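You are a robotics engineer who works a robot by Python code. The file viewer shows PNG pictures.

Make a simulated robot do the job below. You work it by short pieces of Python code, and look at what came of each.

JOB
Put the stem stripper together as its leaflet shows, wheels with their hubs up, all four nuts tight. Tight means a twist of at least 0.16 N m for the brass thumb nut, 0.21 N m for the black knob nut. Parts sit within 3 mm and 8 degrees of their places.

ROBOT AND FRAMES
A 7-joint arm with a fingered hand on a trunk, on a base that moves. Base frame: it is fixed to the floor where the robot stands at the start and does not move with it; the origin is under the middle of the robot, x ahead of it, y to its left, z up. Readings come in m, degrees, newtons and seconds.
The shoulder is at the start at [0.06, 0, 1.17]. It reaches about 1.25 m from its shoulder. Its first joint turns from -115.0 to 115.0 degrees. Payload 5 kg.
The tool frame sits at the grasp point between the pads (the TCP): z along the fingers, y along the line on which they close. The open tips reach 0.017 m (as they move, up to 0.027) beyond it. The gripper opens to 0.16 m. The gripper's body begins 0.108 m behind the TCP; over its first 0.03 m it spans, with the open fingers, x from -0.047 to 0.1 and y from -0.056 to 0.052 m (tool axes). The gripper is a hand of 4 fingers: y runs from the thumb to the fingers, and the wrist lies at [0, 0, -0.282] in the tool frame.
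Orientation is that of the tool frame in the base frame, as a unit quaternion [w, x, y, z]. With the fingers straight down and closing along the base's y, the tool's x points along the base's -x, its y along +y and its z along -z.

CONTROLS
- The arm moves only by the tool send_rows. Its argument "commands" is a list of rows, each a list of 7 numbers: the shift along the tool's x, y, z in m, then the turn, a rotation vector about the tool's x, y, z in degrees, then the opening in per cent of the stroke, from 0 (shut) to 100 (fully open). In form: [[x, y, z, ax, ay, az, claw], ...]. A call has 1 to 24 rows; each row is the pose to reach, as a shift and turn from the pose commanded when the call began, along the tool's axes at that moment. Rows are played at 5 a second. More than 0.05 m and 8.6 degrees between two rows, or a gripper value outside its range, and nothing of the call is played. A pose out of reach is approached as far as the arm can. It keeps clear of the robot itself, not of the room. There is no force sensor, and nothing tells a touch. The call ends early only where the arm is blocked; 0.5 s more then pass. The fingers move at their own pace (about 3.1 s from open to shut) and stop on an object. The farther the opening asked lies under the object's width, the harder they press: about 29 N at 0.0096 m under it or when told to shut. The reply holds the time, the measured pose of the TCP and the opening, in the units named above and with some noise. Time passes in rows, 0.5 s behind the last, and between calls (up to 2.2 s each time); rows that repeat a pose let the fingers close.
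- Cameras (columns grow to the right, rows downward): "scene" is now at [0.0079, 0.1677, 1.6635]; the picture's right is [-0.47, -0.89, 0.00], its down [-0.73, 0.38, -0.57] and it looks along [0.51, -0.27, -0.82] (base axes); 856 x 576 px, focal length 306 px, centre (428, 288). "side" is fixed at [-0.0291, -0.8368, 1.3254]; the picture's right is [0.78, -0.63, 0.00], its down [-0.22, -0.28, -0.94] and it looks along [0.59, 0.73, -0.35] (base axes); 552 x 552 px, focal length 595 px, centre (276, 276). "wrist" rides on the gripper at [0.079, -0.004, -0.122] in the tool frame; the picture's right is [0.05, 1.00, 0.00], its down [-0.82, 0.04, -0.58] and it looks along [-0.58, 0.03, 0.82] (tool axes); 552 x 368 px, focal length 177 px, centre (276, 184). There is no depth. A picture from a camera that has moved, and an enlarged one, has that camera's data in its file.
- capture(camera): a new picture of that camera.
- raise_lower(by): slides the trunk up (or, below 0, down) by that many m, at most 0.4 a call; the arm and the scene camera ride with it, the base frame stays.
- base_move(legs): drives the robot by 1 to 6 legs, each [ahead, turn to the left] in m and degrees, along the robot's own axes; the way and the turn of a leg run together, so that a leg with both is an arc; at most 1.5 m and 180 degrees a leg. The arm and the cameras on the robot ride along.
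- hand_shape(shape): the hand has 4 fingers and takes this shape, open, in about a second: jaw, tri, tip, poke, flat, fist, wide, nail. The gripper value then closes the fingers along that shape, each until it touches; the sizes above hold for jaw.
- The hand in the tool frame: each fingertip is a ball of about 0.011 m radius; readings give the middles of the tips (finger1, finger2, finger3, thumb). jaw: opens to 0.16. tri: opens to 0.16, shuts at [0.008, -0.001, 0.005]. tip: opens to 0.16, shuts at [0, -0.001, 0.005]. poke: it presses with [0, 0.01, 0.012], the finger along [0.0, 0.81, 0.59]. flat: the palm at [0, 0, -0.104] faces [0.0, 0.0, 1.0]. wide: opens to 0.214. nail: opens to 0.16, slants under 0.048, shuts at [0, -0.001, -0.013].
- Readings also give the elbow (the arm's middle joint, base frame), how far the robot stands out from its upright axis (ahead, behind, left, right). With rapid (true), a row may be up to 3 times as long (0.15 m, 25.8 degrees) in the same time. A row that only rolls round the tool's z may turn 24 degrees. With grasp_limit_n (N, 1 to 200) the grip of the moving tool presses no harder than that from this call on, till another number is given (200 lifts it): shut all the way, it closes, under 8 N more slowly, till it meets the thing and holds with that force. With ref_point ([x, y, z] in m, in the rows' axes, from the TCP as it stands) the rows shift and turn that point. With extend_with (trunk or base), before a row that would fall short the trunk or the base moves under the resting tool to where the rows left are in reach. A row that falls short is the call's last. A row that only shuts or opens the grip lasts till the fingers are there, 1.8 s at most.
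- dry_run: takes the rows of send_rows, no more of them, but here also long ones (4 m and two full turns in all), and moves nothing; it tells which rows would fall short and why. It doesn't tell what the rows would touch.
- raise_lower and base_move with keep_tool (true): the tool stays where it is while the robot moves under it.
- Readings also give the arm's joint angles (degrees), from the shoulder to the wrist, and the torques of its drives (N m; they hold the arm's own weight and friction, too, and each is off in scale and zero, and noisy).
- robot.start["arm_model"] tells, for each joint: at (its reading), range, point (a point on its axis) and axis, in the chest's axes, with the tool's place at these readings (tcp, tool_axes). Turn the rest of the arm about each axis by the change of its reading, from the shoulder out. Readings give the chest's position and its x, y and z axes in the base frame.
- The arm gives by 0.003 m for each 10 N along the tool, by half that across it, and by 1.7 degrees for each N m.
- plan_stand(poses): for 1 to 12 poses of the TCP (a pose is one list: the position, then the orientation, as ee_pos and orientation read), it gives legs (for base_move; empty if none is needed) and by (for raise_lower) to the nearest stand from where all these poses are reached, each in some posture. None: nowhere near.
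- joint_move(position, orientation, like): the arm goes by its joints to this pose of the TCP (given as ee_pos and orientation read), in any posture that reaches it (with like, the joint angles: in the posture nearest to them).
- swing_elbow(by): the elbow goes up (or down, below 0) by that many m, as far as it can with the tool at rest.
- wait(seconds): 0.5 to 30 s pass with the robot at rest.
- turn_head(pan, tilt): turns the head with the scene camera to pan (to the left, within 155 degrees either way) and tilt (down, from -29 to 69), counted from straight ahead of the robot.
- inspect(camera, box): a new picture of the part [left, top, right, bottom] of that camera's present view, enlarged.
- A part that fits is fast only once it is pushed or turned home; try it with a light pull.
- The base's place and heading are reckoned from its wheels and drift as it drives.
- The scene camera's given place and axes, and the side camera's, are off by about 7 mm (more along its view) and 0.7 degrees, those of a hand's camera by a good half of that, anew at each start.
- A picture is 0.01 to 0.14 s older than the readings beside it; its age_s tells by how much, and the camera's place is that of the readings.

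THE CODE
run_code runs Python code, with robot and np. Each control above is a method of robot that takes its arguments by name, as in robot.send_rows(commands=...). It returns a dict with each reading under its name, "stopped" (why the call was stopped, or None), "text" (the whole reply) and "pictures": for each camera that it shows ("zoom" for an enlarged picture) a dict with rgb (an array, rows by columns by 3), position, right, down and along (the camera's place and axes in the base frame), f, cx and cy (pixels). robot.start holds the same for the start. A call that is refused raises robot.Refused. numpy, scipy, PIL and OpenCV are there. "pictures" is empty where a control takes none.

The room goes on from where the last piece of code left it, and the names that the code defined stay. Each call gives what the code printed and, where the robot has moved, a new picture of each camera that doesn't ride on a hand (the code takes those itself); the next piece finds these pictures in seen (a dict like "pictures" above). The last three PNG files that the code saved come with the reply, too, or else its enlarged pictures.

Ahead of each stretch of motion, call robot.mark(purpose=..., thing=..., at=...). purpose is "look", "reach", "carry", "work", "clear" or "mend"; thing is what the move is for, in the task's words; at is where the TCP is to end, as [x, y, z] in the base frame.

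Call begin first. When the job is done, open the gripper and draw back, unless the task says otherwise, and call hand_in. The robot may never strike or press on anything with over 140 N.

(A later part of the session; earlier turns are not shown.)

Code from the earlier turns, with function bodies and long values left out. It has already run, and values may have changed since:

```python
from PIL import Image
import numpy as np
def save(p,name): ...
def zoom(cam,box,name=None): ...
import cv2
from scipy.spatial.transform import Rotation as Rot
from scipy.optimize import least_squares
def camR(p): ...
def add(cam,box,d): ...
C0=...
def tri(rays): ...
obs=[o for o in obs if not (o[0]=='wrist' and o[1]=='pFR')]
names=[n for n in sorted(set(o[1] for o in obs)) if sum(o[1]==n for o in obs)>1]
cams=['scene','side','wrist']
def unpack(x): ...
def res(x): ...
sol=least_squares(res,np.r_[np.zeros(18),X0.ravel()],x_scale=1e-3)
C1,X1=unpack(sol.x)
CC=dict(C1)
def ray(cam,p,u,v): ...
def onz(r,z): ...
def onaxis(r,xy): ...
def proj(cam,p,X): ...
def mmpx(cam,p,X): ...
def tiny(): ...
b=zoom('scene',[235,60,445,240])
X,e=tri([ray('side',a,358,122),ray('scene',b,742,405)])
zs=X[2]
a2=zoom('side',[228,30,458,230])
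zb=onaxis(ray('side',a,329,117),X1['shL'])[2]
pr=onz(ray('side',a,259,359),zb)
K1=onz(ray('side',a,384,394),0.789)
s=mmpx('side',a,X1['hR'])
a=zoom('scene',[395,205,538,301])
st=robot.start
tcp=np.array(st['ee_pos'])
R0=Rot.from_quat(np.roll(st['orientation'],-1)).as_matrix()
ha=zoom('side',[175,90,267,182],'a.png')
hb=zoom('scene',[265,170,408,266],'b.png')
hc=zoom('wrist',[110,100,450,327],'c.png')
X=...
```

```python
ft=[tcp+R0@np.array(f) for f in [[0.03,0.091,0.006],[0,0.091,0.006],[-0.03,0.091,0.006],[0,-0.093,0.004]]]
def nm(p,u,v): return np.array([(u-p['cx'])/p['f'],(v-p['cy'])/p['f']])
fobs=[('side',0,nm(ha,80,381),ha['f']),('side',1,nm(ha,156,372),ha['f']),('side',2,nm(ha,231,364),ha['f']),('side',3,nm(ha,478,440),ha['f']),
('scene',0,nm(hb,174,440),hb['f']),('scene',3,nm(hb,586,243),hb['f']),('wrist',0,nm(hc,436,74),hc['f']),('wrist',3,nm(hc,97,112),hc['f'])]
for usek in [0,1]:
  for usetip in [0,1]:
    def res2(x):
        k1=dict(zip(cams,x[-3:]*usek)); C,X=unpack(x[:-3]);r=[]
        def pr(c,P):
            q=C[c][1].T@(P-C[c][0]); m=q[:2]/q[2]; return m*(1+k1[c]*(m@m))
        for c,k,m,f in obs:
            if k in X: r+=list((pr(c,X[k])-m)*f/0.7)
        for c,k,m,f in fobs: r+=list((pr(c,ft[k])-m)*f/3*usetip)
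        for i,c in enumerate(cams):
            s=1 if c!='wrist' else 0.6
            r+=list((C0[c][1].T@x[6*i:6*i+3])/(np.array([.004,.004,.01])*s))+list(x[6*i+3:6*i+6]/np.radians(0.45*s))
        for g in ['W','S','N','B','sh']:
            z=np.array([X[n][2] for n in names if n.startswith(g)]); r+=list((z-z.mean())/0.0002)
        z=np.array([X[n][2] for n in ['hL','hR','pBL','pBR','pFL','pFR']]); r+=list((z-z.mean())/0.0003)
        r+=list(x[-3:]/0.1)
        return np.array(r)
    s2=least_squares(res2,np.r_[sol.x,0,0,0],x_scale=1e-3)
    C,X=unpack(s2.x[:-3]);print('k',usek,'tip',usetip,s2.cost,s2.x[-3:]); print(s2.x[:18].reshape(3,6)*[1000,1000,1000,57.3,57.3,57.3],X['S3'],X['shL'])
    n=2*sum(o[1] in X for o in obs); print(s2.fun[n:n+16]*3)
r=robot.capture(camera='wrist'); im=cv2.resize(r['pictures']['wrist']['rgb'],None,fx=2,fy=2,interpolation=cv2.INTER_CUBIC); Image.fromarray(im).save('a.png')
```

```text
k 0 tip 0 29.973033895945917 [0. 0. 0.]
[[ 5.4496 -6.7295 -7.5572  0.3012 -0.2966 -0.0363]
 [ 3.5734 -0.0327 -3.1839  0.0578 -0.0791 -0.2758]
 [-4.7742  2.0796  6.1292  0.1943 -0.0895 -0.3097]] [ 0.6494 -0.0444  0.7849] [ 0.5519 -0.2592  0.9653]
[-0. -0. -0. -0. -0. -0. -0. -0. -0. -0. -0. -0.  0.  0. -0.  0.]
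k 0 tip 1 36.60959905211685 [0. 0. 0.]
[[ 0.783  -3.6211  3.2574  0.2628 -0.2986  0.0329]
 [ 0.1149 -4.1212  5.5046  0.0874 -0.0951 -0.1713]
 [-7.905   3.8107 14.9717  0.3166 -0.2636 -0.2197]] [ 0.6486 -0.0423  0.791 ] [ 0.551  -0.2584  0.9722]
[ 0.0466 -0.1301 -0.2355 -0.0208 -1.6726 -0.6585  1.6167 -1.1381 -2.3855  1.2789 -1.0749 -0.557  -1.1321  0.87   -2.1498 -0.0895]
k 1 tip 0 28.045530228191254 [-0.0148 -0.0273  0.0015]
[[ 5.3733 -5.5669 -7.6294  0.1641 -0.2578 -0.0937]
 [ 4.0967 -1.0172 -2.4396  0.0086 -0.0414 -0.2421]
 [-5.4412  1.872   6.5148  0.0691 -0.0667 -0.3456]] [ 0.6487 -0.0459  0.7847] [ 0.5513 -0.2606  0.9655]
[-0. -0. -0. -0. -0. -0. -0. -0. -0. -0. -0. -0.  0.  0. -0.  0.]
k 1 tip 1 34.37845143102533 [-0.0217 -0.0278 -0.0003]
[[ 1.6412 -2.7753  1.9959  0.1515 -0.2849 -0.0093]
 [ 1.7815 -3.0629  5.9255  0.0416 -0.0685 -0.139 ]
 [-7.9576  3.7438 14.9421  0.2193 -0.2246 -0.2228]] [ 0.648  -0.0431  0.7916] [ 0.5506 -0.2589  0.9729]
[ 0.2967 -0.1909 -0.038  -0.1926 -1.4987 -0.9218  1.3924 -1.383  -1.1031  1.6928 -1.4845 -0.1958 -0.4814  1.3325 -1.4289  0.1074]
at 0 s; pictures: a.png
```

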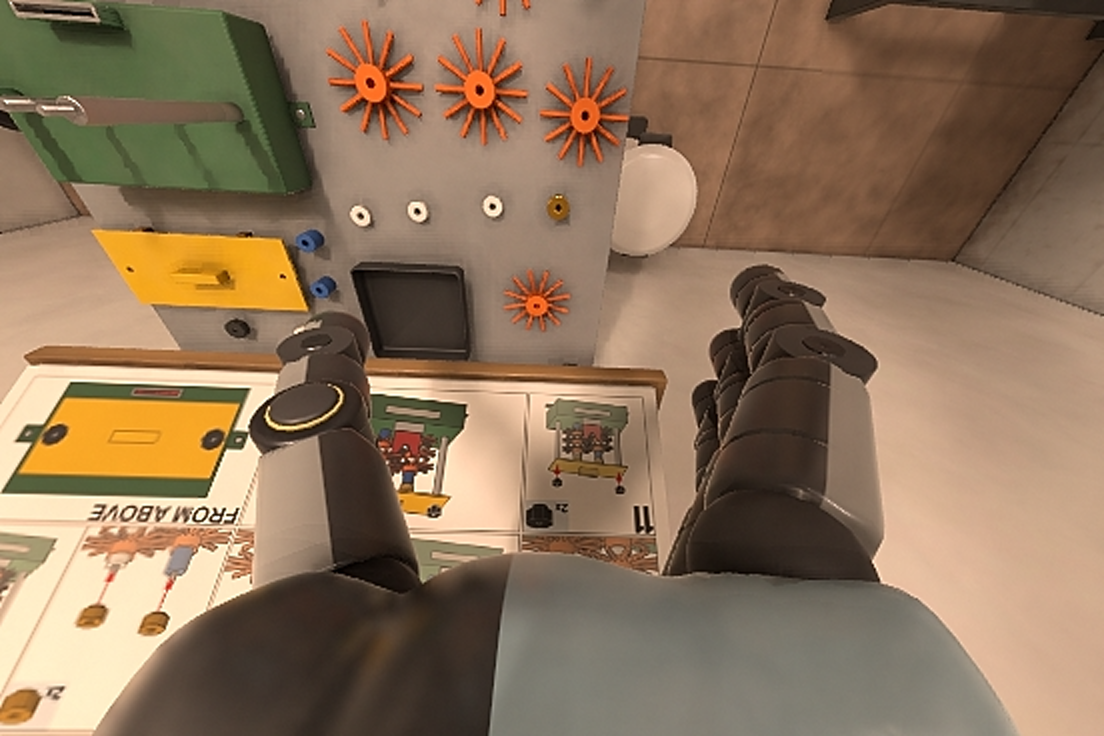

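```python
import time
L=[robot.capture(camera='wrist') for i in range(12)]
print(L[0].keys()); print(L[0]['text'])
for k in ['ee_pos','orientation','joint angles','joint torques','grip_width','fingertips']:
    if k in L[0]:
        A=np.array([l[k] for l in L]);print(k,A.mean(0),A.std(0))
A=np.array([l['pictures']['wrist']['position'] for l in L]);print(A.mean(0),A.std(0))
A=np.array([l['pictures']['wrist']['along'] for l in L]);print(A.mean(0),A.std(0))
print([l['pictures']['wrist']['f'] for l in L][:2],[l.get('time') for l in L])
tiny()
```

```text
dict_keys(['stopped', 'text', 'taken', 'pictures'])
taken
[0.5473 0.1206 1.266 ] [0. 0. 0.]
[ 0.5775  0.0302 -0.8157] [0. 0. 0.]
[176.6, 176.6] [None, None, None, None, None, None, None, None, None, None, None, None]
at 0 s; pictures: t.png
```

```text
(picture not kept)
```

```python
def q2R(q): return Rot.from_quat(np.roll(q,-1)).as_matrix()
def R2q(R): return np.roll(Rot.from_matrix(R).as_quat(),1)
LOG=[]
def brief(r):
    print('t',r.get('time'),'stopped',r['stopped'],'pos',r['ee_pos'],'q',r['orientation'],'w',r['grip_width'])
    print(' tips',r['fingertips']);print(' j',r['joint angles'],'tq',r['joint torques'],'chest',r['chest position'][2],'elbow',r['elbow'])
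robot.mark(purpose='reach',thing='white spacer',at=[0.65,-0.043,0.80])
r=robot.hand_shape(shape='tip');LOG.append(r);print(r['text'])
ha=zoom('side',[120,0,300,180],'a.png');hb=zoom('scene',[220,120,410,255],'b.png');w=robot.capture(camera='wrist')['pictures']['wrist'];save(w,'c.png');print(w['position'],w['along'])
```

```text
time: 0.9
ee_pos: [0.6266, 0.1243, 1.1459]
orientation: [0.001, 0.0, 1.0, 0.0]
grip_width: 0.1601
shape: tip
fingertips: [[0.0301, 0.1217, -0.0121], [-0.0006, 0.0898, 0.0064], [-0.03, 0.1218, -0.0116], [0.0003, -0.0941, 0.004]]
joint angles: [2.7, 15.5, 17.8, 108.1, -5.6, 57.2, -72.5]
joint torques: [-2.01, -32.36, 4.32, -16.48, 0.18, -0.23, -0.39]
elbow: [0.2329, 0.0052, 1.6395]
trunk travel left (down, up): [-0.525, 0.465]
robot x, y, heading: [-0.0046, -0.0021, -0.1]
stands out: [0.688, 0.31, 0.35, 0.35]
chest position: [0.0001, -0.0001, 1.17]
chest axes: [[1.0, 0.0, -0.0001], [0.0, 1.0, -0.0001], [0.0001, 0.0001, 1.0]]
head pan, tilt: [-27.8, 55.2]
[0.5473 0.1206 1.266 ] [ 0.5776  0.0304 -0.8157]
at 1 s; pictures: scene, side, a.png, b.png, c.png
```

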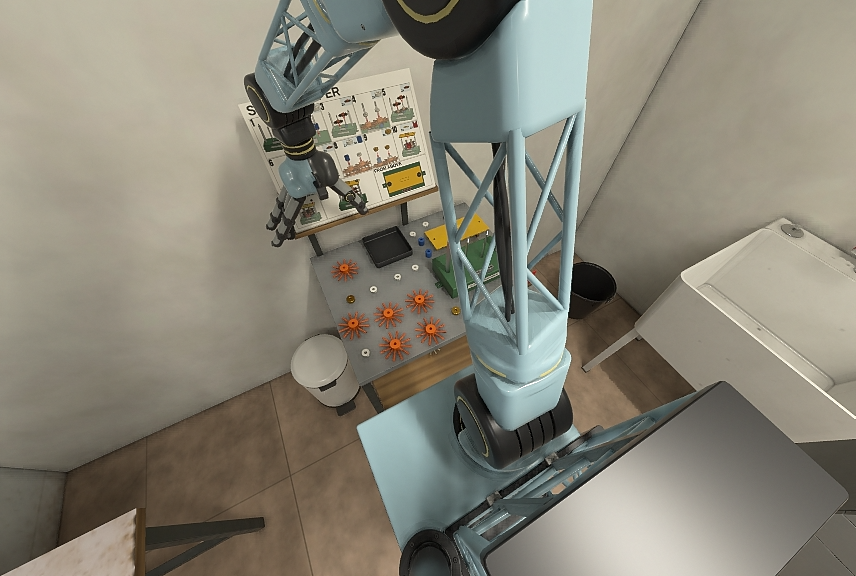

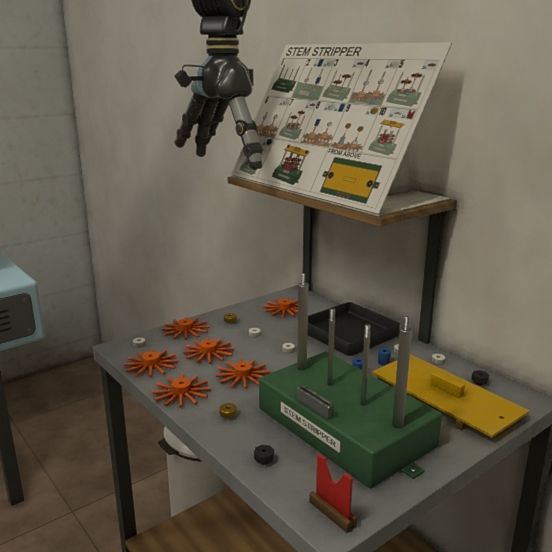

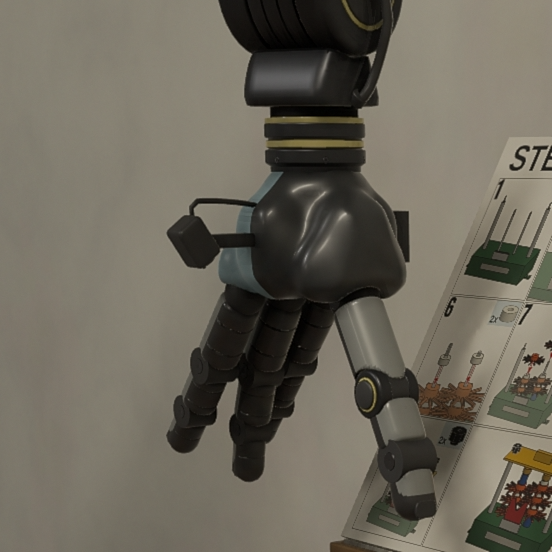

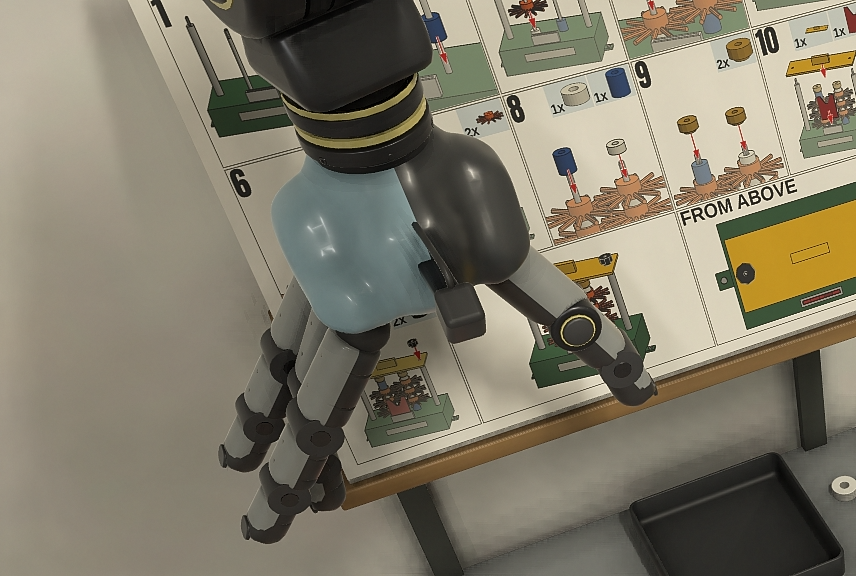

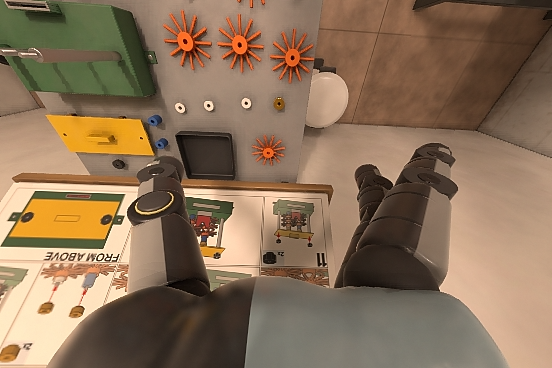

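```python
UP=np.array([0,0,1.])
def RR(phi,th=0,rho=0):
    a,t=np.radians(phi),np.radians(th); xh=np.array([np.cos(a),np.sin(a),0])
    z=-UP*np.cos(t)-xh*np.sin(t); x=xh*np.cos(t)-UP*np.sin(t)
    return np.array([x,np.cross(z,x),z]).T@Rot.from_rotvec([np.radians(rho),0,0]).as_matrix()
class S: pass
S.s=np.array([0.6266,0.1242,1.1459,180.,0,0]); S.g=100.; S.r=r
def pose(s): return np.array(s[:3],float),RR(*s[3:6])
def curve(keys,blend):
    keys=[np.array(k,float) for k in keys]; pts=[keys[0]]
    def seg(a,b,n=60): return [a+(b-a)*t for t in np.linspace(0,1,n)[1:]]
    for i in range(1,len(keys)):
        if i==len(keys)-1: pts+=seg(pts[-1],keys[i]);break
        a,b,c=keys[i-1],keys[i],keys[i+1]; bl=blend[i-1] if hasattr(blend,'__len__') else blend
        f1=min(0.5,bl/max(np.linalg.norm((b-a)[:3]),1e-6)); f2=min(0.5,bl/max(np.linalg.norm((c-b)[:3]),1e-6))
        p=b+(a-b)*f1;q=b+(c-b)*f2; pts+=seg(pts[-1],p)
        pts+=[(1-t)**2*p+2*t*(1-t)*b+t*t*q for t in np.linspace(0,1,40)[1:]]
    return np.array(pts)
def plan(keys,v=0.04,w=7.5,blend=0.04,ease=2.0,start=None,maxn=24):
    # keys: [x,y,z,phi,tilt,rho,grip]
    P=curve([np.r_[S.s,S.g] if start is None else start]+list(keys),blend)
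    d=np.diff(P,axis=0); ds=np.maximum(np.linalg.norm(d[:,:3],axis=1)/v,np.linalg.norm(d[:,3:6],axis=1)/w)+1e-9
    cs=np.r_[0,np.cumsum(ds)]; L=cs[-1]
    n=max(1,int(np.ceil(L+min(ease,L))))
    t=np.linspace(0,n,2001); e=max(min(ease,n/2),1e-3); vel=np.minimum(1,np.minimum(t,n-t)/e); u=np.cumsum(vel); u=u/u[-1]*L
    ui=np.interp(np.arange(1,n+1),t,u)
    out=np.array([np.interp(ui,cs,P[:,j]) for j in range(7)]).T; out[-1]=P[-1]
    return out
def rows_of(P,s0=None):
    p0,Rc=pose(S.s if s0 is None else s0); out=[]
    for s in P:
        p,R=pose(s); out.append([float(x) for x in np.r_[Rc.T@(p-p0),np.degrees(Rot.from_matrix(Rc.T@R).as_rotvec()),np.clip(s[6],0,100)]])
    return out
def play(P,quiet=False,**kw):
    P=np.array(P,float)
    for i in range(0,len(P),24):
        Q=P[i:i+24]; r=robot.send_rows(commands=rows_of(Q),**kw); LOG.append(r); S.r=r
        S.s=Q[-1,:6].copy(); S.g=Q[-1,6]
        if r['stopped']: print('STOPPED',r['text']); raise RuntimeError('stopped')
    p,R=pose(S.s)
    if not quiet:
        brief(r); print(' err mm',(np.array(r['ee_pos'])-p)*1000,'deg',np.degrees(Rot.from_matrix(q2R(r['orientation'])@R.T).as_rotvec()))
    return r
def G(w): return w/0.16*100
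P1=plan([[0.49,0.15,0.98,152,-12,0,G(0.05)]])
P2=plan([[0.43,0.163,0.86,135,-20,0,G(0.04)]],start=P1[-1])
print(len(P1),len(P2))
d=robot.dry_run(commands=rows_of(np.r_[P1,P2]));print(d)
tiny()
```

```text
8 6
{'stopped': None, 'text': 'every row is in reach\nfingertips at the last pose, as now bent (base frame): [[0.499, 0.266, 0.881], [0.492, 0.228, 0.853], [0.539, 0.226, 0.86], [0.363, 0.098, 0.855]]', 'every row is in reach': '', 'fingertips at the last pose, as now bent (base frame)': [[0.499, 0.266, 0.881], [0.492, 0.228, 0.853], [0.539, 0.226, 0.86], [0.363, 0.098, 0.855]], 'pictures': {}}
at 1 s; pictures: scene, side, t.png
```

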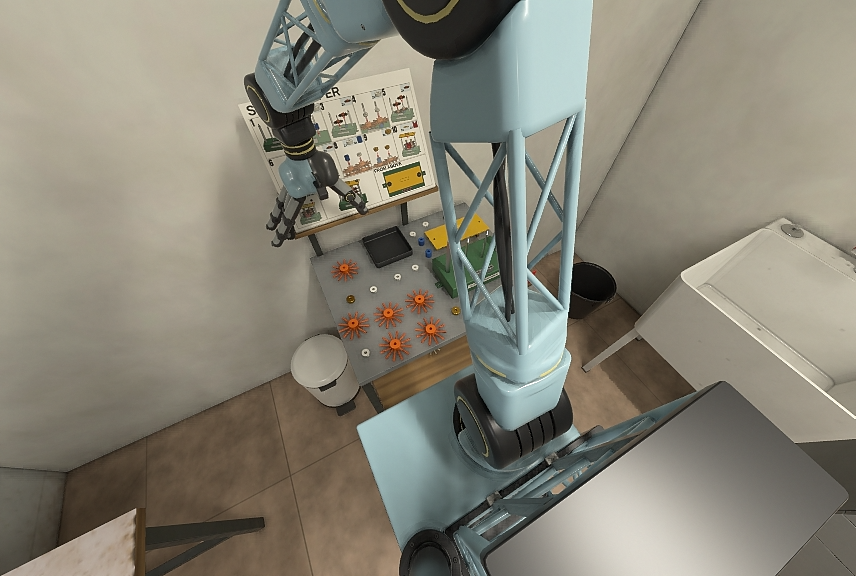

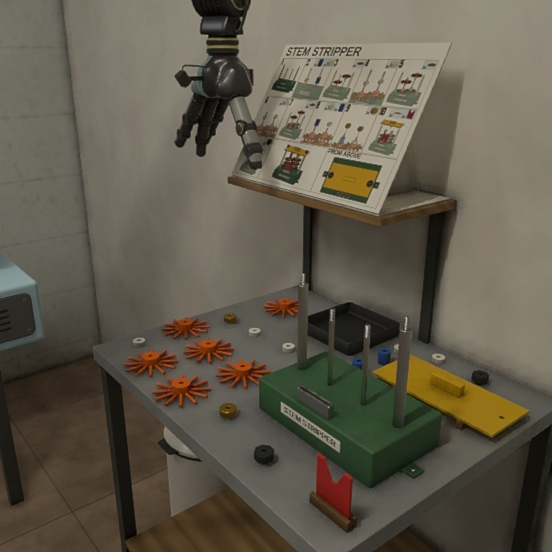

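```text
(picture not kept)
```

```python
from scipy.ndimage import map_coordinates, gaussian_filter
SZ={'wrist':(552,368),'side':(552,552),'scene':(856,576)}
F0={'wrist':176.6,'side':robot.start['pictures']['side']['f'],'scene':robot.start['pictures']['scene']['f']}
print(F0)
# corrections in each camera's own axes: shift, turn
DC={c:np.zeros(6) for c in SZ}
C2,X2=unpack(s2.x[:-3])
for c in SZ: DC[c]=np.r_[C0[c][1].T@(C2[c][0]-C0[c][0]),Rot.from_matrix(C0[c][1].T@C2[c][1]).as_rotvec()]
def cpose(p,dc=None):
    dc=DC[p['cam']] if dc is None else dc; R=p['R0']; return p['o0']+R@dc[:3],R@Rot.from_rotvec(dc[3:]).as_matrix()
def prep(p,cam):
    p=dict(p);p['cam']=cam;p['R0']=camR(p);p['o0']=np.array(p['position'],float);return p
def cap(cam): return prep(robot.capture(camera=cam)['pictures'][cam],cam)
def zoom(cam,box,name=None):
    p=prep(robot.inspect(camera=cam,box=[int(b) for b in box])['pictures']['zoom'],cam)
    if name: save(p,name)
    return p
def pj(p,X):
    o,R=cpose(p); q=(np.asarray(X,float)-o)@R; return np.stack([p['cx']+p['f']*q[...,0]/q[...,2],p['cy']+p['f']*q[...,1]/q[...,2]],-1)
def depth(p,X): o,R=cpose(p); return (np.asarray(X)-o)@R[:,2]
def ry(p,u,v):
    o,R=cpose(p); d=R@np.array([(u-p['cx'])/p['f'],(v-p['cy'])/p['f'],1]); return o,d/np.linalg.norm(d)
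def zoomat(full,X,k=6,name=None):
    cam=full['cam'];W,H=SZ[cam];u,v=pj(full,X)
    if depth(full,X)<0.02 or not(2<u<W-2 and 2<v<H-2): return None
    w,h=int(np.ceil(W/k)),int(np.ceil(H/k)); l=int(np.clip(round(u-w/2),0,W-w));t=int(np.clip(round(v-h/2),0,H-h))
    return zoom(cam,[l,t,l+w,t+h],name)
def circ(X,r,n=UP,N=72):
    n=np.asarray(n,float);a=np.cross(n,[0,1,0]);a/=np.linalg.norm(a);b=np.cross(n,a);t=np.linspace(0,2*np.pi,N,endpoint=False)
    return np.asarray(X)+r*(np.outer(np.cos(t),a)+np.outer(np.sin(t),b))
def grads(p,sg=1.2):
    I=np.sqrt(p['rgb'].astype(float)+4)*16
    return [gaussian_filter(I,(sg,sg,0),order=o) for o in [(0,1,0),(1,0,0)]]
def gsamp(g,pts,nrm):
    c=[pts[...,1]-0.5,pts[...,0]-0.5]
    v=[map_coordinates(g[0][...,k],c,order=1)*nrm[...,0]+map_coordinates(g[1][...,k],c,order=1)*nrm[...,1] for k in range(3)]
    return np.sqrt(sum(x*x for x in v)/3)
def fitc(p,X,radii,search=14,n=UP):
    g=grads(p);c0=pj(p,X);E=[];Nn=[];idx=[]
    for i,r in enumerate(radii):
        e=pj(p,circ(X,r,n));t=np.roll(e,-1,0)-np.roll(e,1,0);nn=np.c_[t[:,1],-t[:,0]];nn/=np.linalg.norm(nn,axis=1)[:,None]
        nn*=np.sign(((e-c0)*nn).sum(1))[:,None];E.append(e-c0);Nn.append(nn);idx+=[i]*len(e)
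    E=np.vstack(E);Nn=np.vstack(Nn);idx=np.array(idx)
    sh=np.mgrid[-search:search+1,-search:search+1].reshape(2,-1).T.astype(float)
    sc=np.sqrt(gsamp(g,c0+sh[:,None,:]+E[None,::2],Nn[None,::2])).mean(1); d=sh[sc.argmax()]; s=np.ones(len(radii))
    for it,rg in enumerate([3,2.5,2]):
        base=c0+d+E*s[idx][:,None];o=np.arange(-rg,rg+.01,0.125)
        V=gsamp(g,base[:,None,:]+Nn[:,None,:]*o[None,:,None],Nn[:,None,:]);k=V.argmax(1);off=o[k];wt=np.minimum(V.max(1)/6,1)*((k>0)&(k<len(o)-1))
        A=np.c_[Nn,np.array([(idx==i)*(E*Nn).sum(1) for i in range(len(radii))]).T];w=wt.copy()
        for _ in range(6):
            x=np.linalg.lstsq(A*w[:,None],off*w,rcond=None)[0];rs=off-A@x;w=wt/np.sqrt(1+(rs/0.5)**2)
        d=d+x[:2];s=s+x[2:]
    q=((np.abs(rs)<0.8)&(wt>0.3)).mean()
    return dict(uv=c0+d,d=d,s=s,q=q,pts=c0+d+E*s[idx][:,None])
def crop(p,f,half=None,size=138):
    uv=f['uv'];half=half or max(20,np.abs(f['pts']-uv).max()*1.3);k=size/2/half
    M=np.array([[k,0,size/2-k*uv[0]+(k-1)/2],[0,k,size/2-k*uv[1]+(k-1)/2]]);im=cv2.warpAffine(p['rgb'],M,(size,size),flags=cv2.INTER_CUBIC)
    for q in f['pts'][::3]:
        x=(q-uv)*k+size/2; cv2.circle(im,(int(x[0]),int(x[1])),0,(0,255,255),-1)
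    return im
def sheet(ims,labels,name,cols=7):
    s=ims[0].shape[0];rows=(len(ims)+cols-1)//cols;A=np.zeros((rows*s,min(cols,len(ims))*s,3),np.uint8)
    for i,(im,l) in enumerate(zip(ims,labels)):
        im=np.ascontiguousarray(im);cv2.putText(im,l,(2,11),0,0.38,(255,255,0),1);A[i//cols*s:(i//cols+1)*s,i%cols*s:(i%cols+1)*s]=im
    Image.fromarray(A).save(name)
LM={k:v.copy() for k,v in X2.items() if k[0] in 'WSNBKh'}
LM['S5']=np.array([0.811,-0.183,LM['S3'][2]]);LM['K1']=np.array([0.401,-0.282,LM['K2'][2]])
RAD={'W':[0.0047,0.016],'S':[0.0047,0.012],'B':[0.0047,0.012],'N':[0.0043,0.0138],'K':[0.0033],'h':[0.0043]}
OBS=[]
def survey(cam,keys,name,search=14,tag=None):
    full=cap(cam);ims=[];ls=[];out={}
    for k in keys:
        p=zoomat(full,LM[k])
        if p is None: continue
        f=fitc(p,LM[k],RAD[k[0]],search);out[k]=(p,f);ims.append(crop(p,f));ls.append('%s %.2f %.2f'%(k,f['q'],f['s'][-1]))
    if ims: sheet(ims,ls,name)
    return out
def accept(out,keys,sig=0.4):
    for k in keys:
        p,f=out[k]; addobs(p,k,*f['uv'],sig=sig)
def addobs(p,k,u,v,sig=1.0): OBS.append(dict(cam=p['cam'],k=k,m=nm(p,u,v),f=p['f'],o0=p['o0'],R0=p['R0'],sig=sig))
t0=time.time()
oa=survey('side',LM,'a.png',8);ob=survey('scene',LM,'b.png',8);oc=survey('wrist',LM,'c.png',8);print(time.time()-t0)
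```

```text
{'wrist': 176.6, 'side': 594.7, 'scene': 305.9}
55.20405864715576
at 1 s; pictures: a.png, b.png, c.png
```

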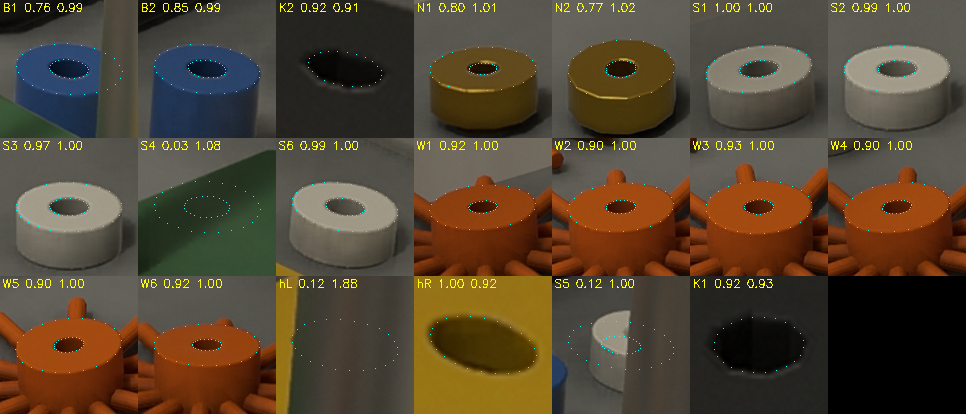

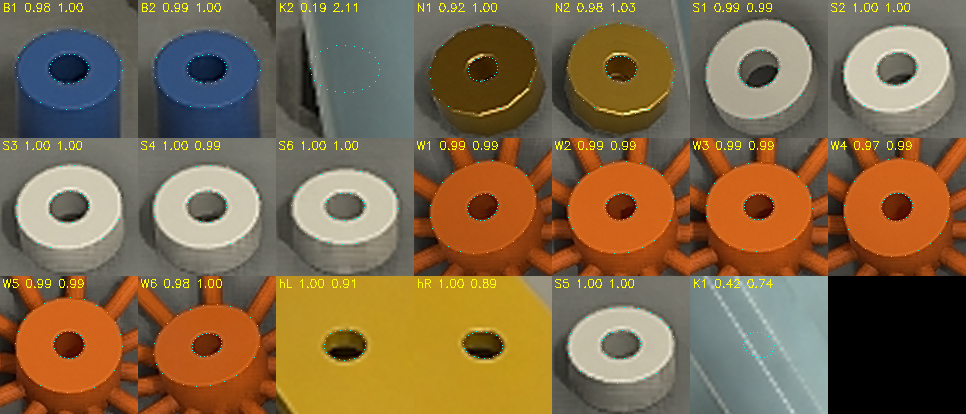

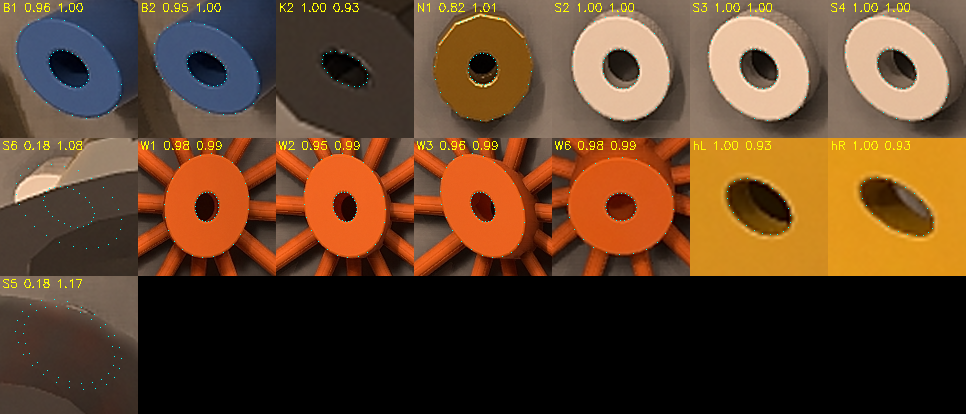

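```python
accept(oa,[k for k in oa if k not in('S4','hL','S5')]);accept(ob,[k for k in ob if k not in('K2','K1')]);accept(oc,[k for k in oc if k not in('S6','S5')])
RAD['h']=[0.004];RAD['K']=[0.00305]
LM['shL']=X2['shL'].copy();LM['shR']=X2['shR'].copy()
dd=(X2['shL']-X2['shR']);mid=(X2['shL']+X2['shR'])/2;dd/=np.linalg.norm(dd)
LM['poL']=mid+dd*0.1025+[0,0,0.0355];LM['poR']=mid-dd*0.1025+[0,0,0.0355]
def bigcrop(p,X,half=30,size=240,marks=()):
    uv=np.round(pj(p,X));k=size/2/half
    M=np.array([[k,0,size/2-k*uv[0]+(k-1)/2],[0,k,size/2-k*uv[1]+(k-1)/2]]);im=cv2.warpAffine(p['rgb'],M,(size,size),flags=cv2.INTER_CUBIC)
    for q in marks:
        x=(q-uv)*k+size/2; cv2.circle(im,(int(x[0]),int(x[1])),0,(255,0,0),-1)
    return im,uv,k
TP={};ims=[];ls=[]
for cam in ['side','scene','wrist']:
    full=cap(cam)
    for k in ['poL','shL','shR','poR']:
        p=zoomat(full,LM[k])
        if p is None: ims.append(np.zeros((240,240,3),np.uint8));ls.append('');continue
        im,uv,kk=bigcrop(p,LM[k],marks=pj(p,circ(LM[k],0.003 if k[0]=='s' else 0.002,N=16)));TP[cam,k]=(p,uv,kk);ims.append(im);ls.append(cam+' '+k)
sheet(ims,ls,'a.png',4)
```

```text
at 1 s; pictures: a.png
```

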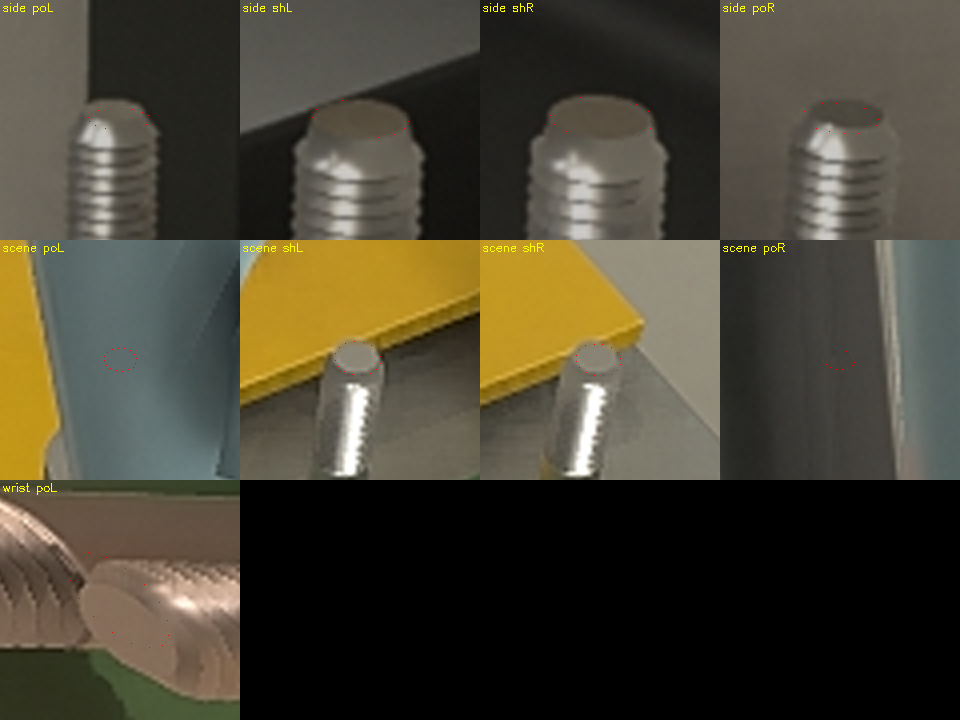

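```python
def addtp(cam,k,x,y,size=240,sig=0.5):
    p,uv,kk=TP[cam,k]; q=uv+(np.array([x,y])+0.5-size/2)/kk; addobs(p,k,*q,sig=sig)
for a in [('side','poL',114,110),('side','shL',119,119),('side','shR',120,117),('side','poR',125,114),('scene','shL',116,117),('scene','shR',116,118)]: addtp(*a)
addtp('wrist','poL',129,152,sig=1.0)
robot.mark(purpose='reach',thing='white spacer',at=[0.431,0.163,0.797])
r=play(P1)
oc=survey('wrist',LM,'a.png',30)
w=cap('wrist');save(w,'b.png')
MOUNT=[(q2R(r['orientation']).T@(w['o0']-np.array(r['ee_pos'])),q2R(r['orientation']).T@w['R0'])];print(MOUNT)
```

```text
t 3.0 stopped None pos [0.49, 0.1502, 0.977] q [-0.1, 0.24, 0.965, 0.023] w 0.0691
 tips [[0.0302, 0.1254, -0.0151], [-0.0004, 0.039, 0.0065], [-0.0308, 0.1251, -0.015], [-0.0004, -0.0535, 0.0043]]
 j [-0.6, 21.3, 15.9, 127.5, 3.5, 40.7, -49.2] tq [-1.49, -31.94, 4.8, -11.88, 0.42, 0.17, -0.47] chest 1.17 elbow [0.2788, 0.0135, 1.6188]
 err mm [ 0.   0.2 -3. ] deg [-0.2854 -0.0963  0.089 ]
Traceback (most recent call last):
  File "code19", line 8, in <module>
    oc=survey('wrist',LM,'a.png',30)
  File "code17", line 76, in survey
    f=fitc(p,LM[k],RAD[k[0]],search);out[k]=(p,f);ims.append(crop(p,f));ls.append('%s %.2f %.2f'%(k,f['q'],f['s'][-1]))
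                   ~~~^^^^^^
KeyError: 's'
at 3 s; pictures: scene, side, 162_zoom.png, 163_zoom.png, 164_zoom.png
```

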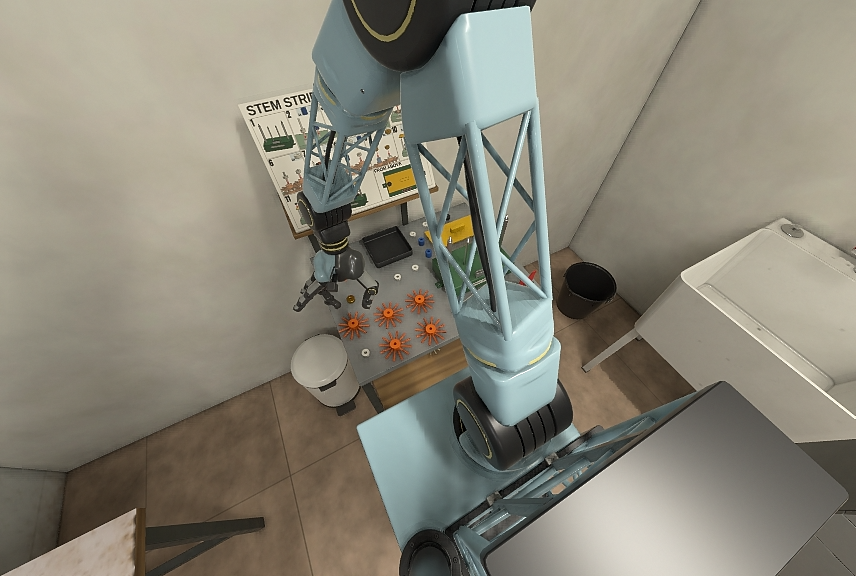

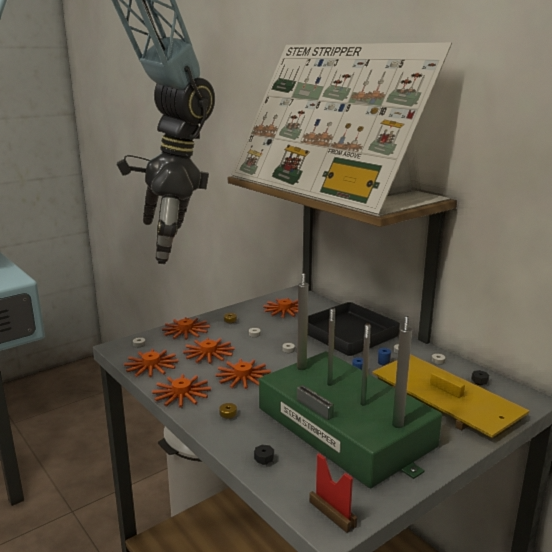

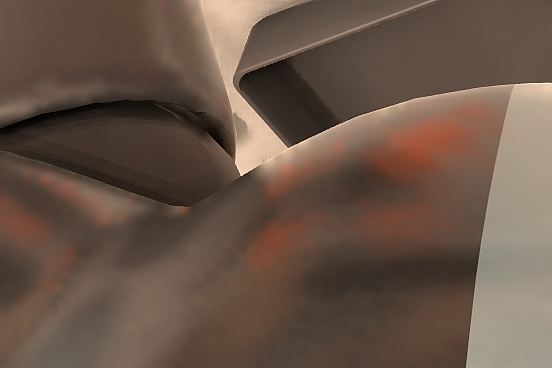

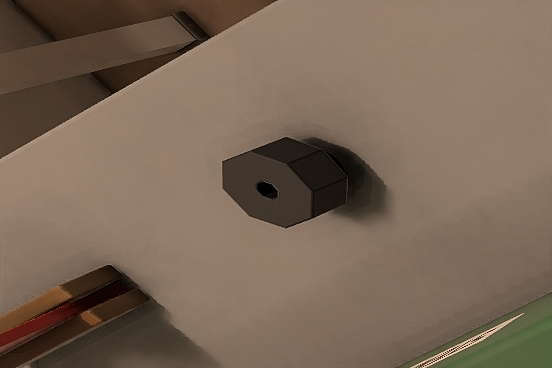

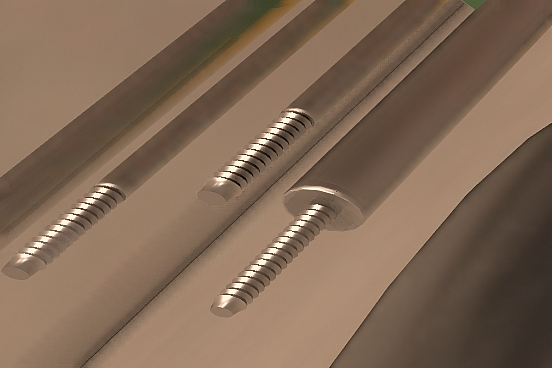

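```python
RAD['s']=[0.003];RAD['p']=[0.002]
w=cap('wrist');save(w,'b.png');print(w['o0'],w['age_s'])
Mo=R0.T@(C0['wrist'][0]-tcp);MR=R0.T@C0['wrist'][1];print(Mo,MR)
def toolpose(w): R=w['R0']@MR.T; return w['o0']-R@Mo,R
p,R=toolpose(w);print(p,(p-S.s[:3])*1000,np.degrees(Rot.from_matrix(R@RR(*S.s[3:6]).T).as_rotvec()))
oc=survey('wrist',[k for k in LM if k not in('S5','S6','B1','B2','hL','hR','K2')],'a.png',30)
for k in oc: print(k,oc[k][1]['d'],end=';')
w=cap('wrist');print(w['o0'],w['age_s'])
```

```text
[0.4412 0.1711 1.1141] 0.041
[ 0.0791 -0.0036 -0.1203] [[ 0.0531 -0.8158 -0.5759]
 [ 0.9986  0.0436  0.0303]
 [ 0.0004 -0.5767  0.8169]]
[0.4896 0.149  0.9803] [-0.4165 -0.9733  0.3193] [-0.3328 -0.1916  0.1105]
N1 [1.954  3.8293];N2 [-2.9298  4.7883];S1 [1.7858 3.4472];S2 [2.0029 4.2235];S3 [1.1511 5.0188];S4 [1.3176 5.589 ];W1 [2.6242 3.2308];W2 [30.479  23.6715];W3 [-29.9891   2.1585];W4 [0.3836 2.4594];W5 [-1.855   4.0116];W6 [2.4042 3.2258];K1 [-5.2242  9.9745];shL [24.7605 -9.5513];shR [20.6423 -1.891 ];poL [10.3655  3.4736];[0.4412 0.1711 1.1141] 0.041
at 3 s; pictures: b.png, a.png
```

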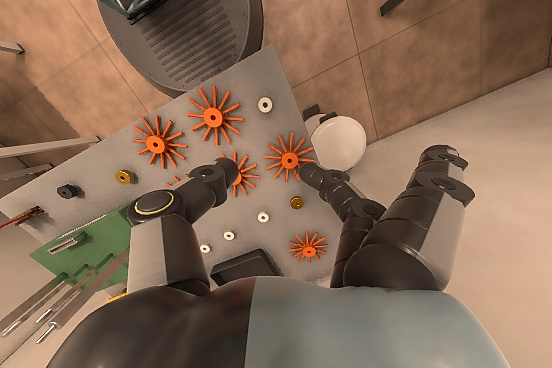

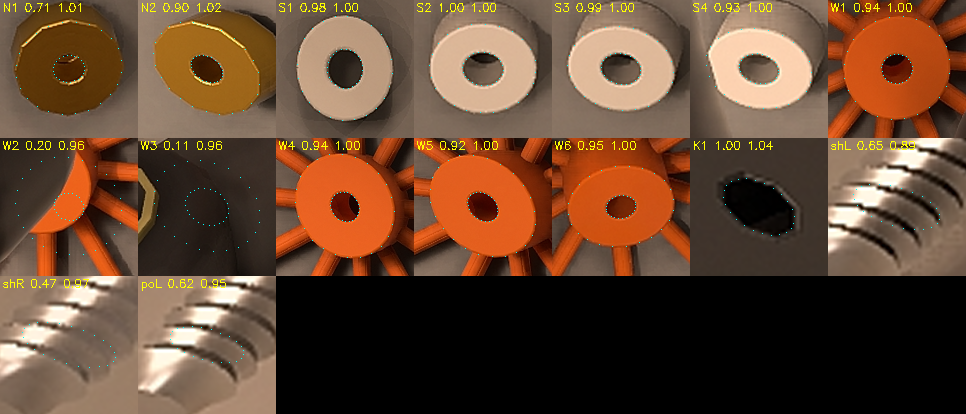

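```python
accept(oc,[k for k in oc if k not in('W2','W3','shL','shR','poL')])
def tipsheet(cams,keys,name='a.png',half=30):
    ims=[];ls=[]
    for cam in cams:
        full=cap(cam)
        for k in keys:
            p=zoomat(full,LM[k])
            if p is None: continue
            im,uv,kk=bigcrop(p,LM[k],half=half);TP[cam,k]=(p,uv,kk)
            for q in pj(p,circ(LM[k],RAD[k[0]][0],N=16)):
                x=(q-uv)*kk+120;cv2.circle(im,(int(x[0]),int(x[1])),1,(255,0,0),-1)
            ims.append(im);ls.append(cam+' '+k)
    if ims: sheet(ims,ls,name,4)
tipsheet(['wrist'],['poL','shL','shR','poR'])
tipsheet(['scene'],['poL','shL','shR','poR'],'b.png')
ob=survey('scene',['K1','K2'],'c.png',12)
```

```text
at 3 s; pictures: a.png, b.png, c.png
```

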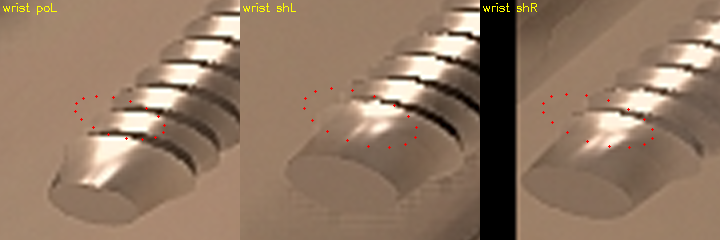

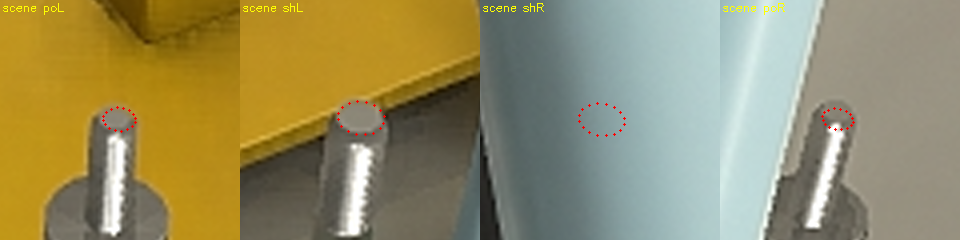

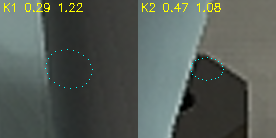

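```python
for a in [('wrist','poL',93,203),('wrist','shL',101,184),('wrist','shR',96,193)]: addtp(*a,sig=0.8)
for a in [('scene','poL',115,117),('scene','shL',120,117),('scene','poR',116,112)]: addtp(*a,sig=0.6)
FOBS=[]
def BA(show=True,sp=0.00015,sr=0.03):
    cnt={}
    for o in OBS: cnt.setdefault(o['k'],set()).add((o['cam'],tuple(o['o0'])))
    ks=[k for k in cnt if len(cnt[k])>1]; O=[o for o in OBS if o['k'] in ks]
    views=sorted(set((o['cam'],tuple(o['o0'])) for o in O if o['cam']!='side')); vi=np.array([views.index((o['cam'],tuple(o['o0']))) if o['cam']!='side' else len(views) for o in O])
    ci=np.array([cams.index(o['cam']) for o in O]);ki=np.array([ks.index(o['k']) for o in O])
    o0=np.array([o['o0'] for o in O]);Rr=np.array([o['R0'] for o in O]);m=np.array([o['m'] for o in O]);wf=np.array([o['f']/o['sig'] for o in O])
    nk=len(ks)
    def f(x):
        D=x[:18].reshape(3,6);X=x[18:18+3*nk].reshape(-1,3);V=np.vstack([x[18+3*nk:].reshape(-1,6),np.zeros(6)])
        d=D[ci]+V[vi];q=np.einsum('nji,nj->ni',Rr,X[ki]-o0)-d[:,:3];q=Rot.from_rotvec(d[:,3:]).inv().apply(q)
        r=[((q[:,:2]/q[:,2:]-m)*wf[:,None]).ravel()]
        for i in range(3): r.append(D[i]/(np.array([.005,.005,.012,.008,.008,.008])*(0.7 if i==2 else 1)))
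        r.append((V[:-1]/np.r_[[sp]*3,[np.radians(sr)]*3]).ravel())
        for g in ['W','S','N','B','sh','po','K','h']:
            z=np.array([X[i,2] for i,n in enumerate(ks) if n.startswith(g) and len(n)<=3])
            if len(z)>1: r.append((z-z.mean())/0.0001)
        for (c,o_,R_,m_,f_,P) in FOBS:
            d=D[cams.index(c)];q=Rot.from_rotvec(d[3:]).inv().apply(R_.T@(P-o_)-d[:3]);r.append((q[:2]/q[2]-m_)*f_)
        return np.concatenate(r)
    x0=np.r_[np.concatenate([DC[c] for c in cams]),np.concatenate([LM[k] for k in ks]),np.zeros(6*len(views))]
    s=least_squares(f,x0,x_scale=1e-3,loss='soft_l1',f_scale=2)
    for i,c in enumerate(cams): DC[c]=s.x[6*i:6*i+6]
    for i,k in enumerate(ks): LM[k]=s.x[18+3*i:21+3*i]
    sd=np.sqrt(np.diag(np.linalg.inv(s.jac.T@s.jac)));U=[1000]*3+[57.3]*3
    if show:
        print('cost',s.cost,len(s.fun))
        for i,c in enumerate(cams): print(c,np.round(DC[c]*U,2),'+-',np.round(sd[6*i:6*i+6]*U,2))
        if show>1:
            for i,k in enumerate(ks): print(k,LM[k],np.round(sd[18+3*i:21+3*i]*1000,2))
        print('views',np.round(s.x[18+3*nk:].reshape(-1,6)*U,2)[-6:])
        for i,o in enumerate(O):
            if np.abs(s.fun[2*i:2*i+2]).max()>3: print('out',o['cam'],o['k'],vi[i],s.fun[2*i:2*i+2]*o['sig'])
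BA(2);tiny()
```

```text
cost 8.605710089651764 207
scene [-1.99 -2.03  9.08  0.13 -0.39  0.07] +- [2.13 2.42 3.06 0.06 0.1  0.12]
side [ 4.19 -3.44  9.44  0.1  -0.05 -0.03] +- [3.72 3.26 3.8  0.02 0.13 0.06]
wrist [  6.7   -0.37 -10.63  -0.22   0.25   0.34] +- [1.6  1.73 3.48 0.05 0.08 0.13]
B1 [ 0.6919 -0.184   0.8041] [1.98 2.06 4.14]
B2 [ 0.7573 -0.1873  0.8041] [2.11 2.07 4.14]
K2 [ 0.8327 -0.3423  0.7974] [2.59 2.36 4.14]
N1 [0.6351 0.1426 0.7941] [1.22 1.67 4.15]
N2 [ 0.4305 -0.1482  0.7941] [1.51 2.07 4.14]
S1 [0.4322 0.167  0.7892] [0.89 1.64 4.16]
S2 [0.6386 0.0592 0.7892] [1.38 1.73 4.16]
S3 [ 0.6492 -0.0371  0.7892] [1.59 1.83 4.16]
S6 [ 0.841  -0.248   0.7892] [2.44 2.21 4.16]
W1 [0.5388 0.1664 0.7991] [1.02 1.63 4.14]
W2 [0.5224 0.0522 0.7992] [1.2  1.72 4.14]
W3 [ 0.5226 -0.0612  0.7992] [1.43 1.87 4.14]
W4 [0.4123 0.0775 0.7991] [1.03 1.73 4.14]
W5 [ 0.4071 -0.0422  0.7992] [1.26 1.91 4.14]
W6 [0.7693 0.1188 0.7991] [1.54 1.77 4.14]
hR [ 0.7414 -0.4395  0.7981] [2.61 2.55 4.13]
K1 [ 0.4057 -0.2742  0.7974] [1.77 2.34 4.14]
S4 [ 0.6581 -0.1111  0.7892] [1.76 1.93 4.16]
hL [ 0.7419 -0.2351  0.7981] [2.17 2.14 4.13]
poL [ 0.5538 -0.185   1.0046] [1.75 2.05 3.9 ]
shL [ 0.5534 -0.2515  0.9689] [1.9  2.18 3.94]
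shR [ 0.5532 -0.3229  0.969 ] [2.07 2.33 3.94]
poR [ 0.5531 -0.3893  1.0046] [2.23 2.48 3.9 ]
views [[-0.    0.   -0.   -0.   -0.    0.  ]
 [ 0.   -0.    0.    0.    0.   -0.  ]
 [ 0.01  0.    0.04  0.    0.02 -0.02]
 [ 0.   -0.   -0.04 -0.   -0.02  0.02]]
at 3 s; pictures: t.png
```

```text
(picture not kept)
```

```python
for c,k,m,f in fobs: FOBS.append((c,C0[c][0],C0[c][1],m,f/(4 if c!='wrist' else 3),ft[k]))
BA(1);print(LM['S1'],LM['shL'])
PIN=np.array([0,-0.001,0.006])   # pinch middle in the tool frame
def at(X,phi,th,rho=0,ref=None,g=None):
    ref=PIN if ref is None else ref
    return np.r_[np.asarray(X)-RR(phi,th,rho)@ref,phi,th,rho,S.g if g is None else g]
r=play(plan([at(LM['S1']+[0.003,0,0.075],135,-20,g=G(0.042)),at(LM['S1']+[0,0,0.035],135,-20,g=G(0.042))],ease=2.5))
```

```text
cost 12.122708052864585 223
scene [ 1.18 -5.67  4.17  0.13 -0.38  0.07] +- [1.48 1.04 1.45 0.06 0.09 0.1 ]
side [ 6.45 -6.69  2.86  0.09 -0.06 -0.03] +- [2.67 0.89 2.36 0.02 0.11 0.05]
wrist [  3.77   2.5  -14.91  -0.19   0.24   0.34] +- [0.64 0.51 0.68 0.05 0.08 0.11]
views [[-0.01  0.   -0.   -0.   -0.    0.  ]
 [ 0.   -0.01  0.    0.    0.    0.  ]
 [ 0.03  0.01  0.09 -0.    0.03 -0.01]
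 [-0.01 -0.01 -0.09 -0.   -0.03  0.02]]
[0.4317 0.164  0.7934] [ 0.5533 -0.2554  0.9735]
t 5.4 stopped None pos [0.4336, 0.1617, 0.8338] q [-0.16, 0.375, 0.911, 0.064] w 0.0434
 tips [[0.0295, 0.1214, -0.0119], [0.0005, 0.0306, 0.0064], [-0.03, 0.1224, -0.0121], [0.0, -0.034, 0.004]]
 j [3.9, 38.1, 18.0, 133.7, 14.5, 21.6, -47.8] tq [-2.57, -36.69, 6.57, -5.9, 0.38, 0.23, -0.4] chest 1.17 elbow [0.4015, -0.0118, 1.5364]
 err mm [-0.2776 -1.5675 -0.2386] deg [-0.2487  0.0256  0.2866]
at 5 s; pictures: scene, side
```

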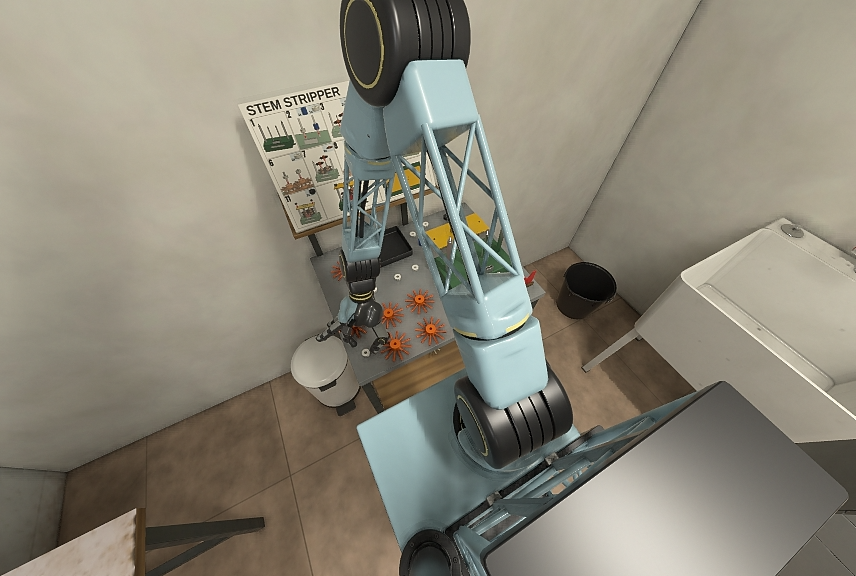

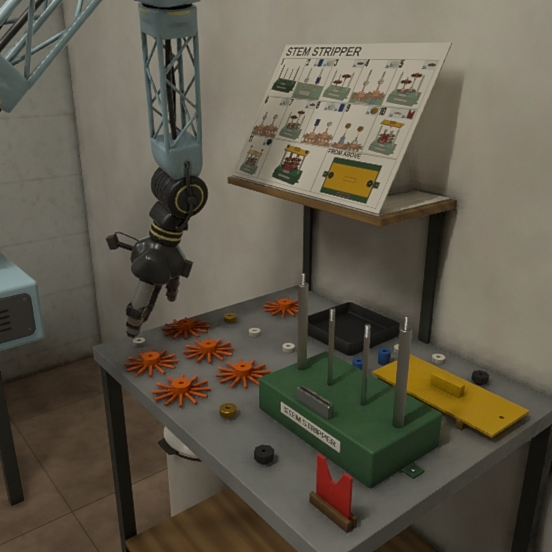

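```python
def state(show=True):
    w=cap('wrist');p,R=toolpose(w)
    if show: print('tool',p,'err mm',np.round((p-S.s[:3])*1000,2),'deg',np.round(np.degrees(Rot.from_matrix(R@RR(*S.s[3:6]).T).as_rotvec()),2))
    return w,p,R
w,p,R=state()
oc=survey('wrist',['S1','W4','W5','W2','W3','W1','N2','K1','S2','S3'],'a.png',30)
for k in oc: print(k,oc[k][1]['d'],end=';')
def drawballs(z,p,R,tips,name):
    im=z['rgb'].copy()
    for t in tips:
        X=p+R@np.array(t);o,_=cpose(z);n=X-o;n/=np.linalg.norm(n)
        for q in pj(z,circ(X,0.011,n,24)): cv2.circle(im,(int(q[0]),int(q[1])),1,(0,255,255),-1)
    Image.fromarray(im).save(name)
tips=[[0.03,0.122,-0.012],[0,0.031,0.0064],[-0.03,0.122,-0.012],[0,-0.033,0.004]]
drawballs(zoom('wrist',[184,100,368,223]),p,R,tips,'b.png')
drawballs(zoom('side',[95,260,190,355]),p,R,tips,'c.png')
```

```text
tool [0.4338 0.1622 0.8339] err mm [-0.04 -1.02 -0.12] deg [-0.19  0.02  0.25]
S1 [ 2.7791 -8.548 ];W4 [-27.2953  27.9202];W5 [ 10.7645 -14.4528];W2 [  3.5752 -13.6958];W3 [ -5.5017 -31.817 ];W1 [  0.2685 -10.6606];N2 [ 0.4799 -7.114 ];K1 [ 18.5061 -21.4754];S2 [-21.7363  13.7391];S3 [ 15.1012 -24.8199];
at 5 s; pictures: a.png, b.png, c.png
```

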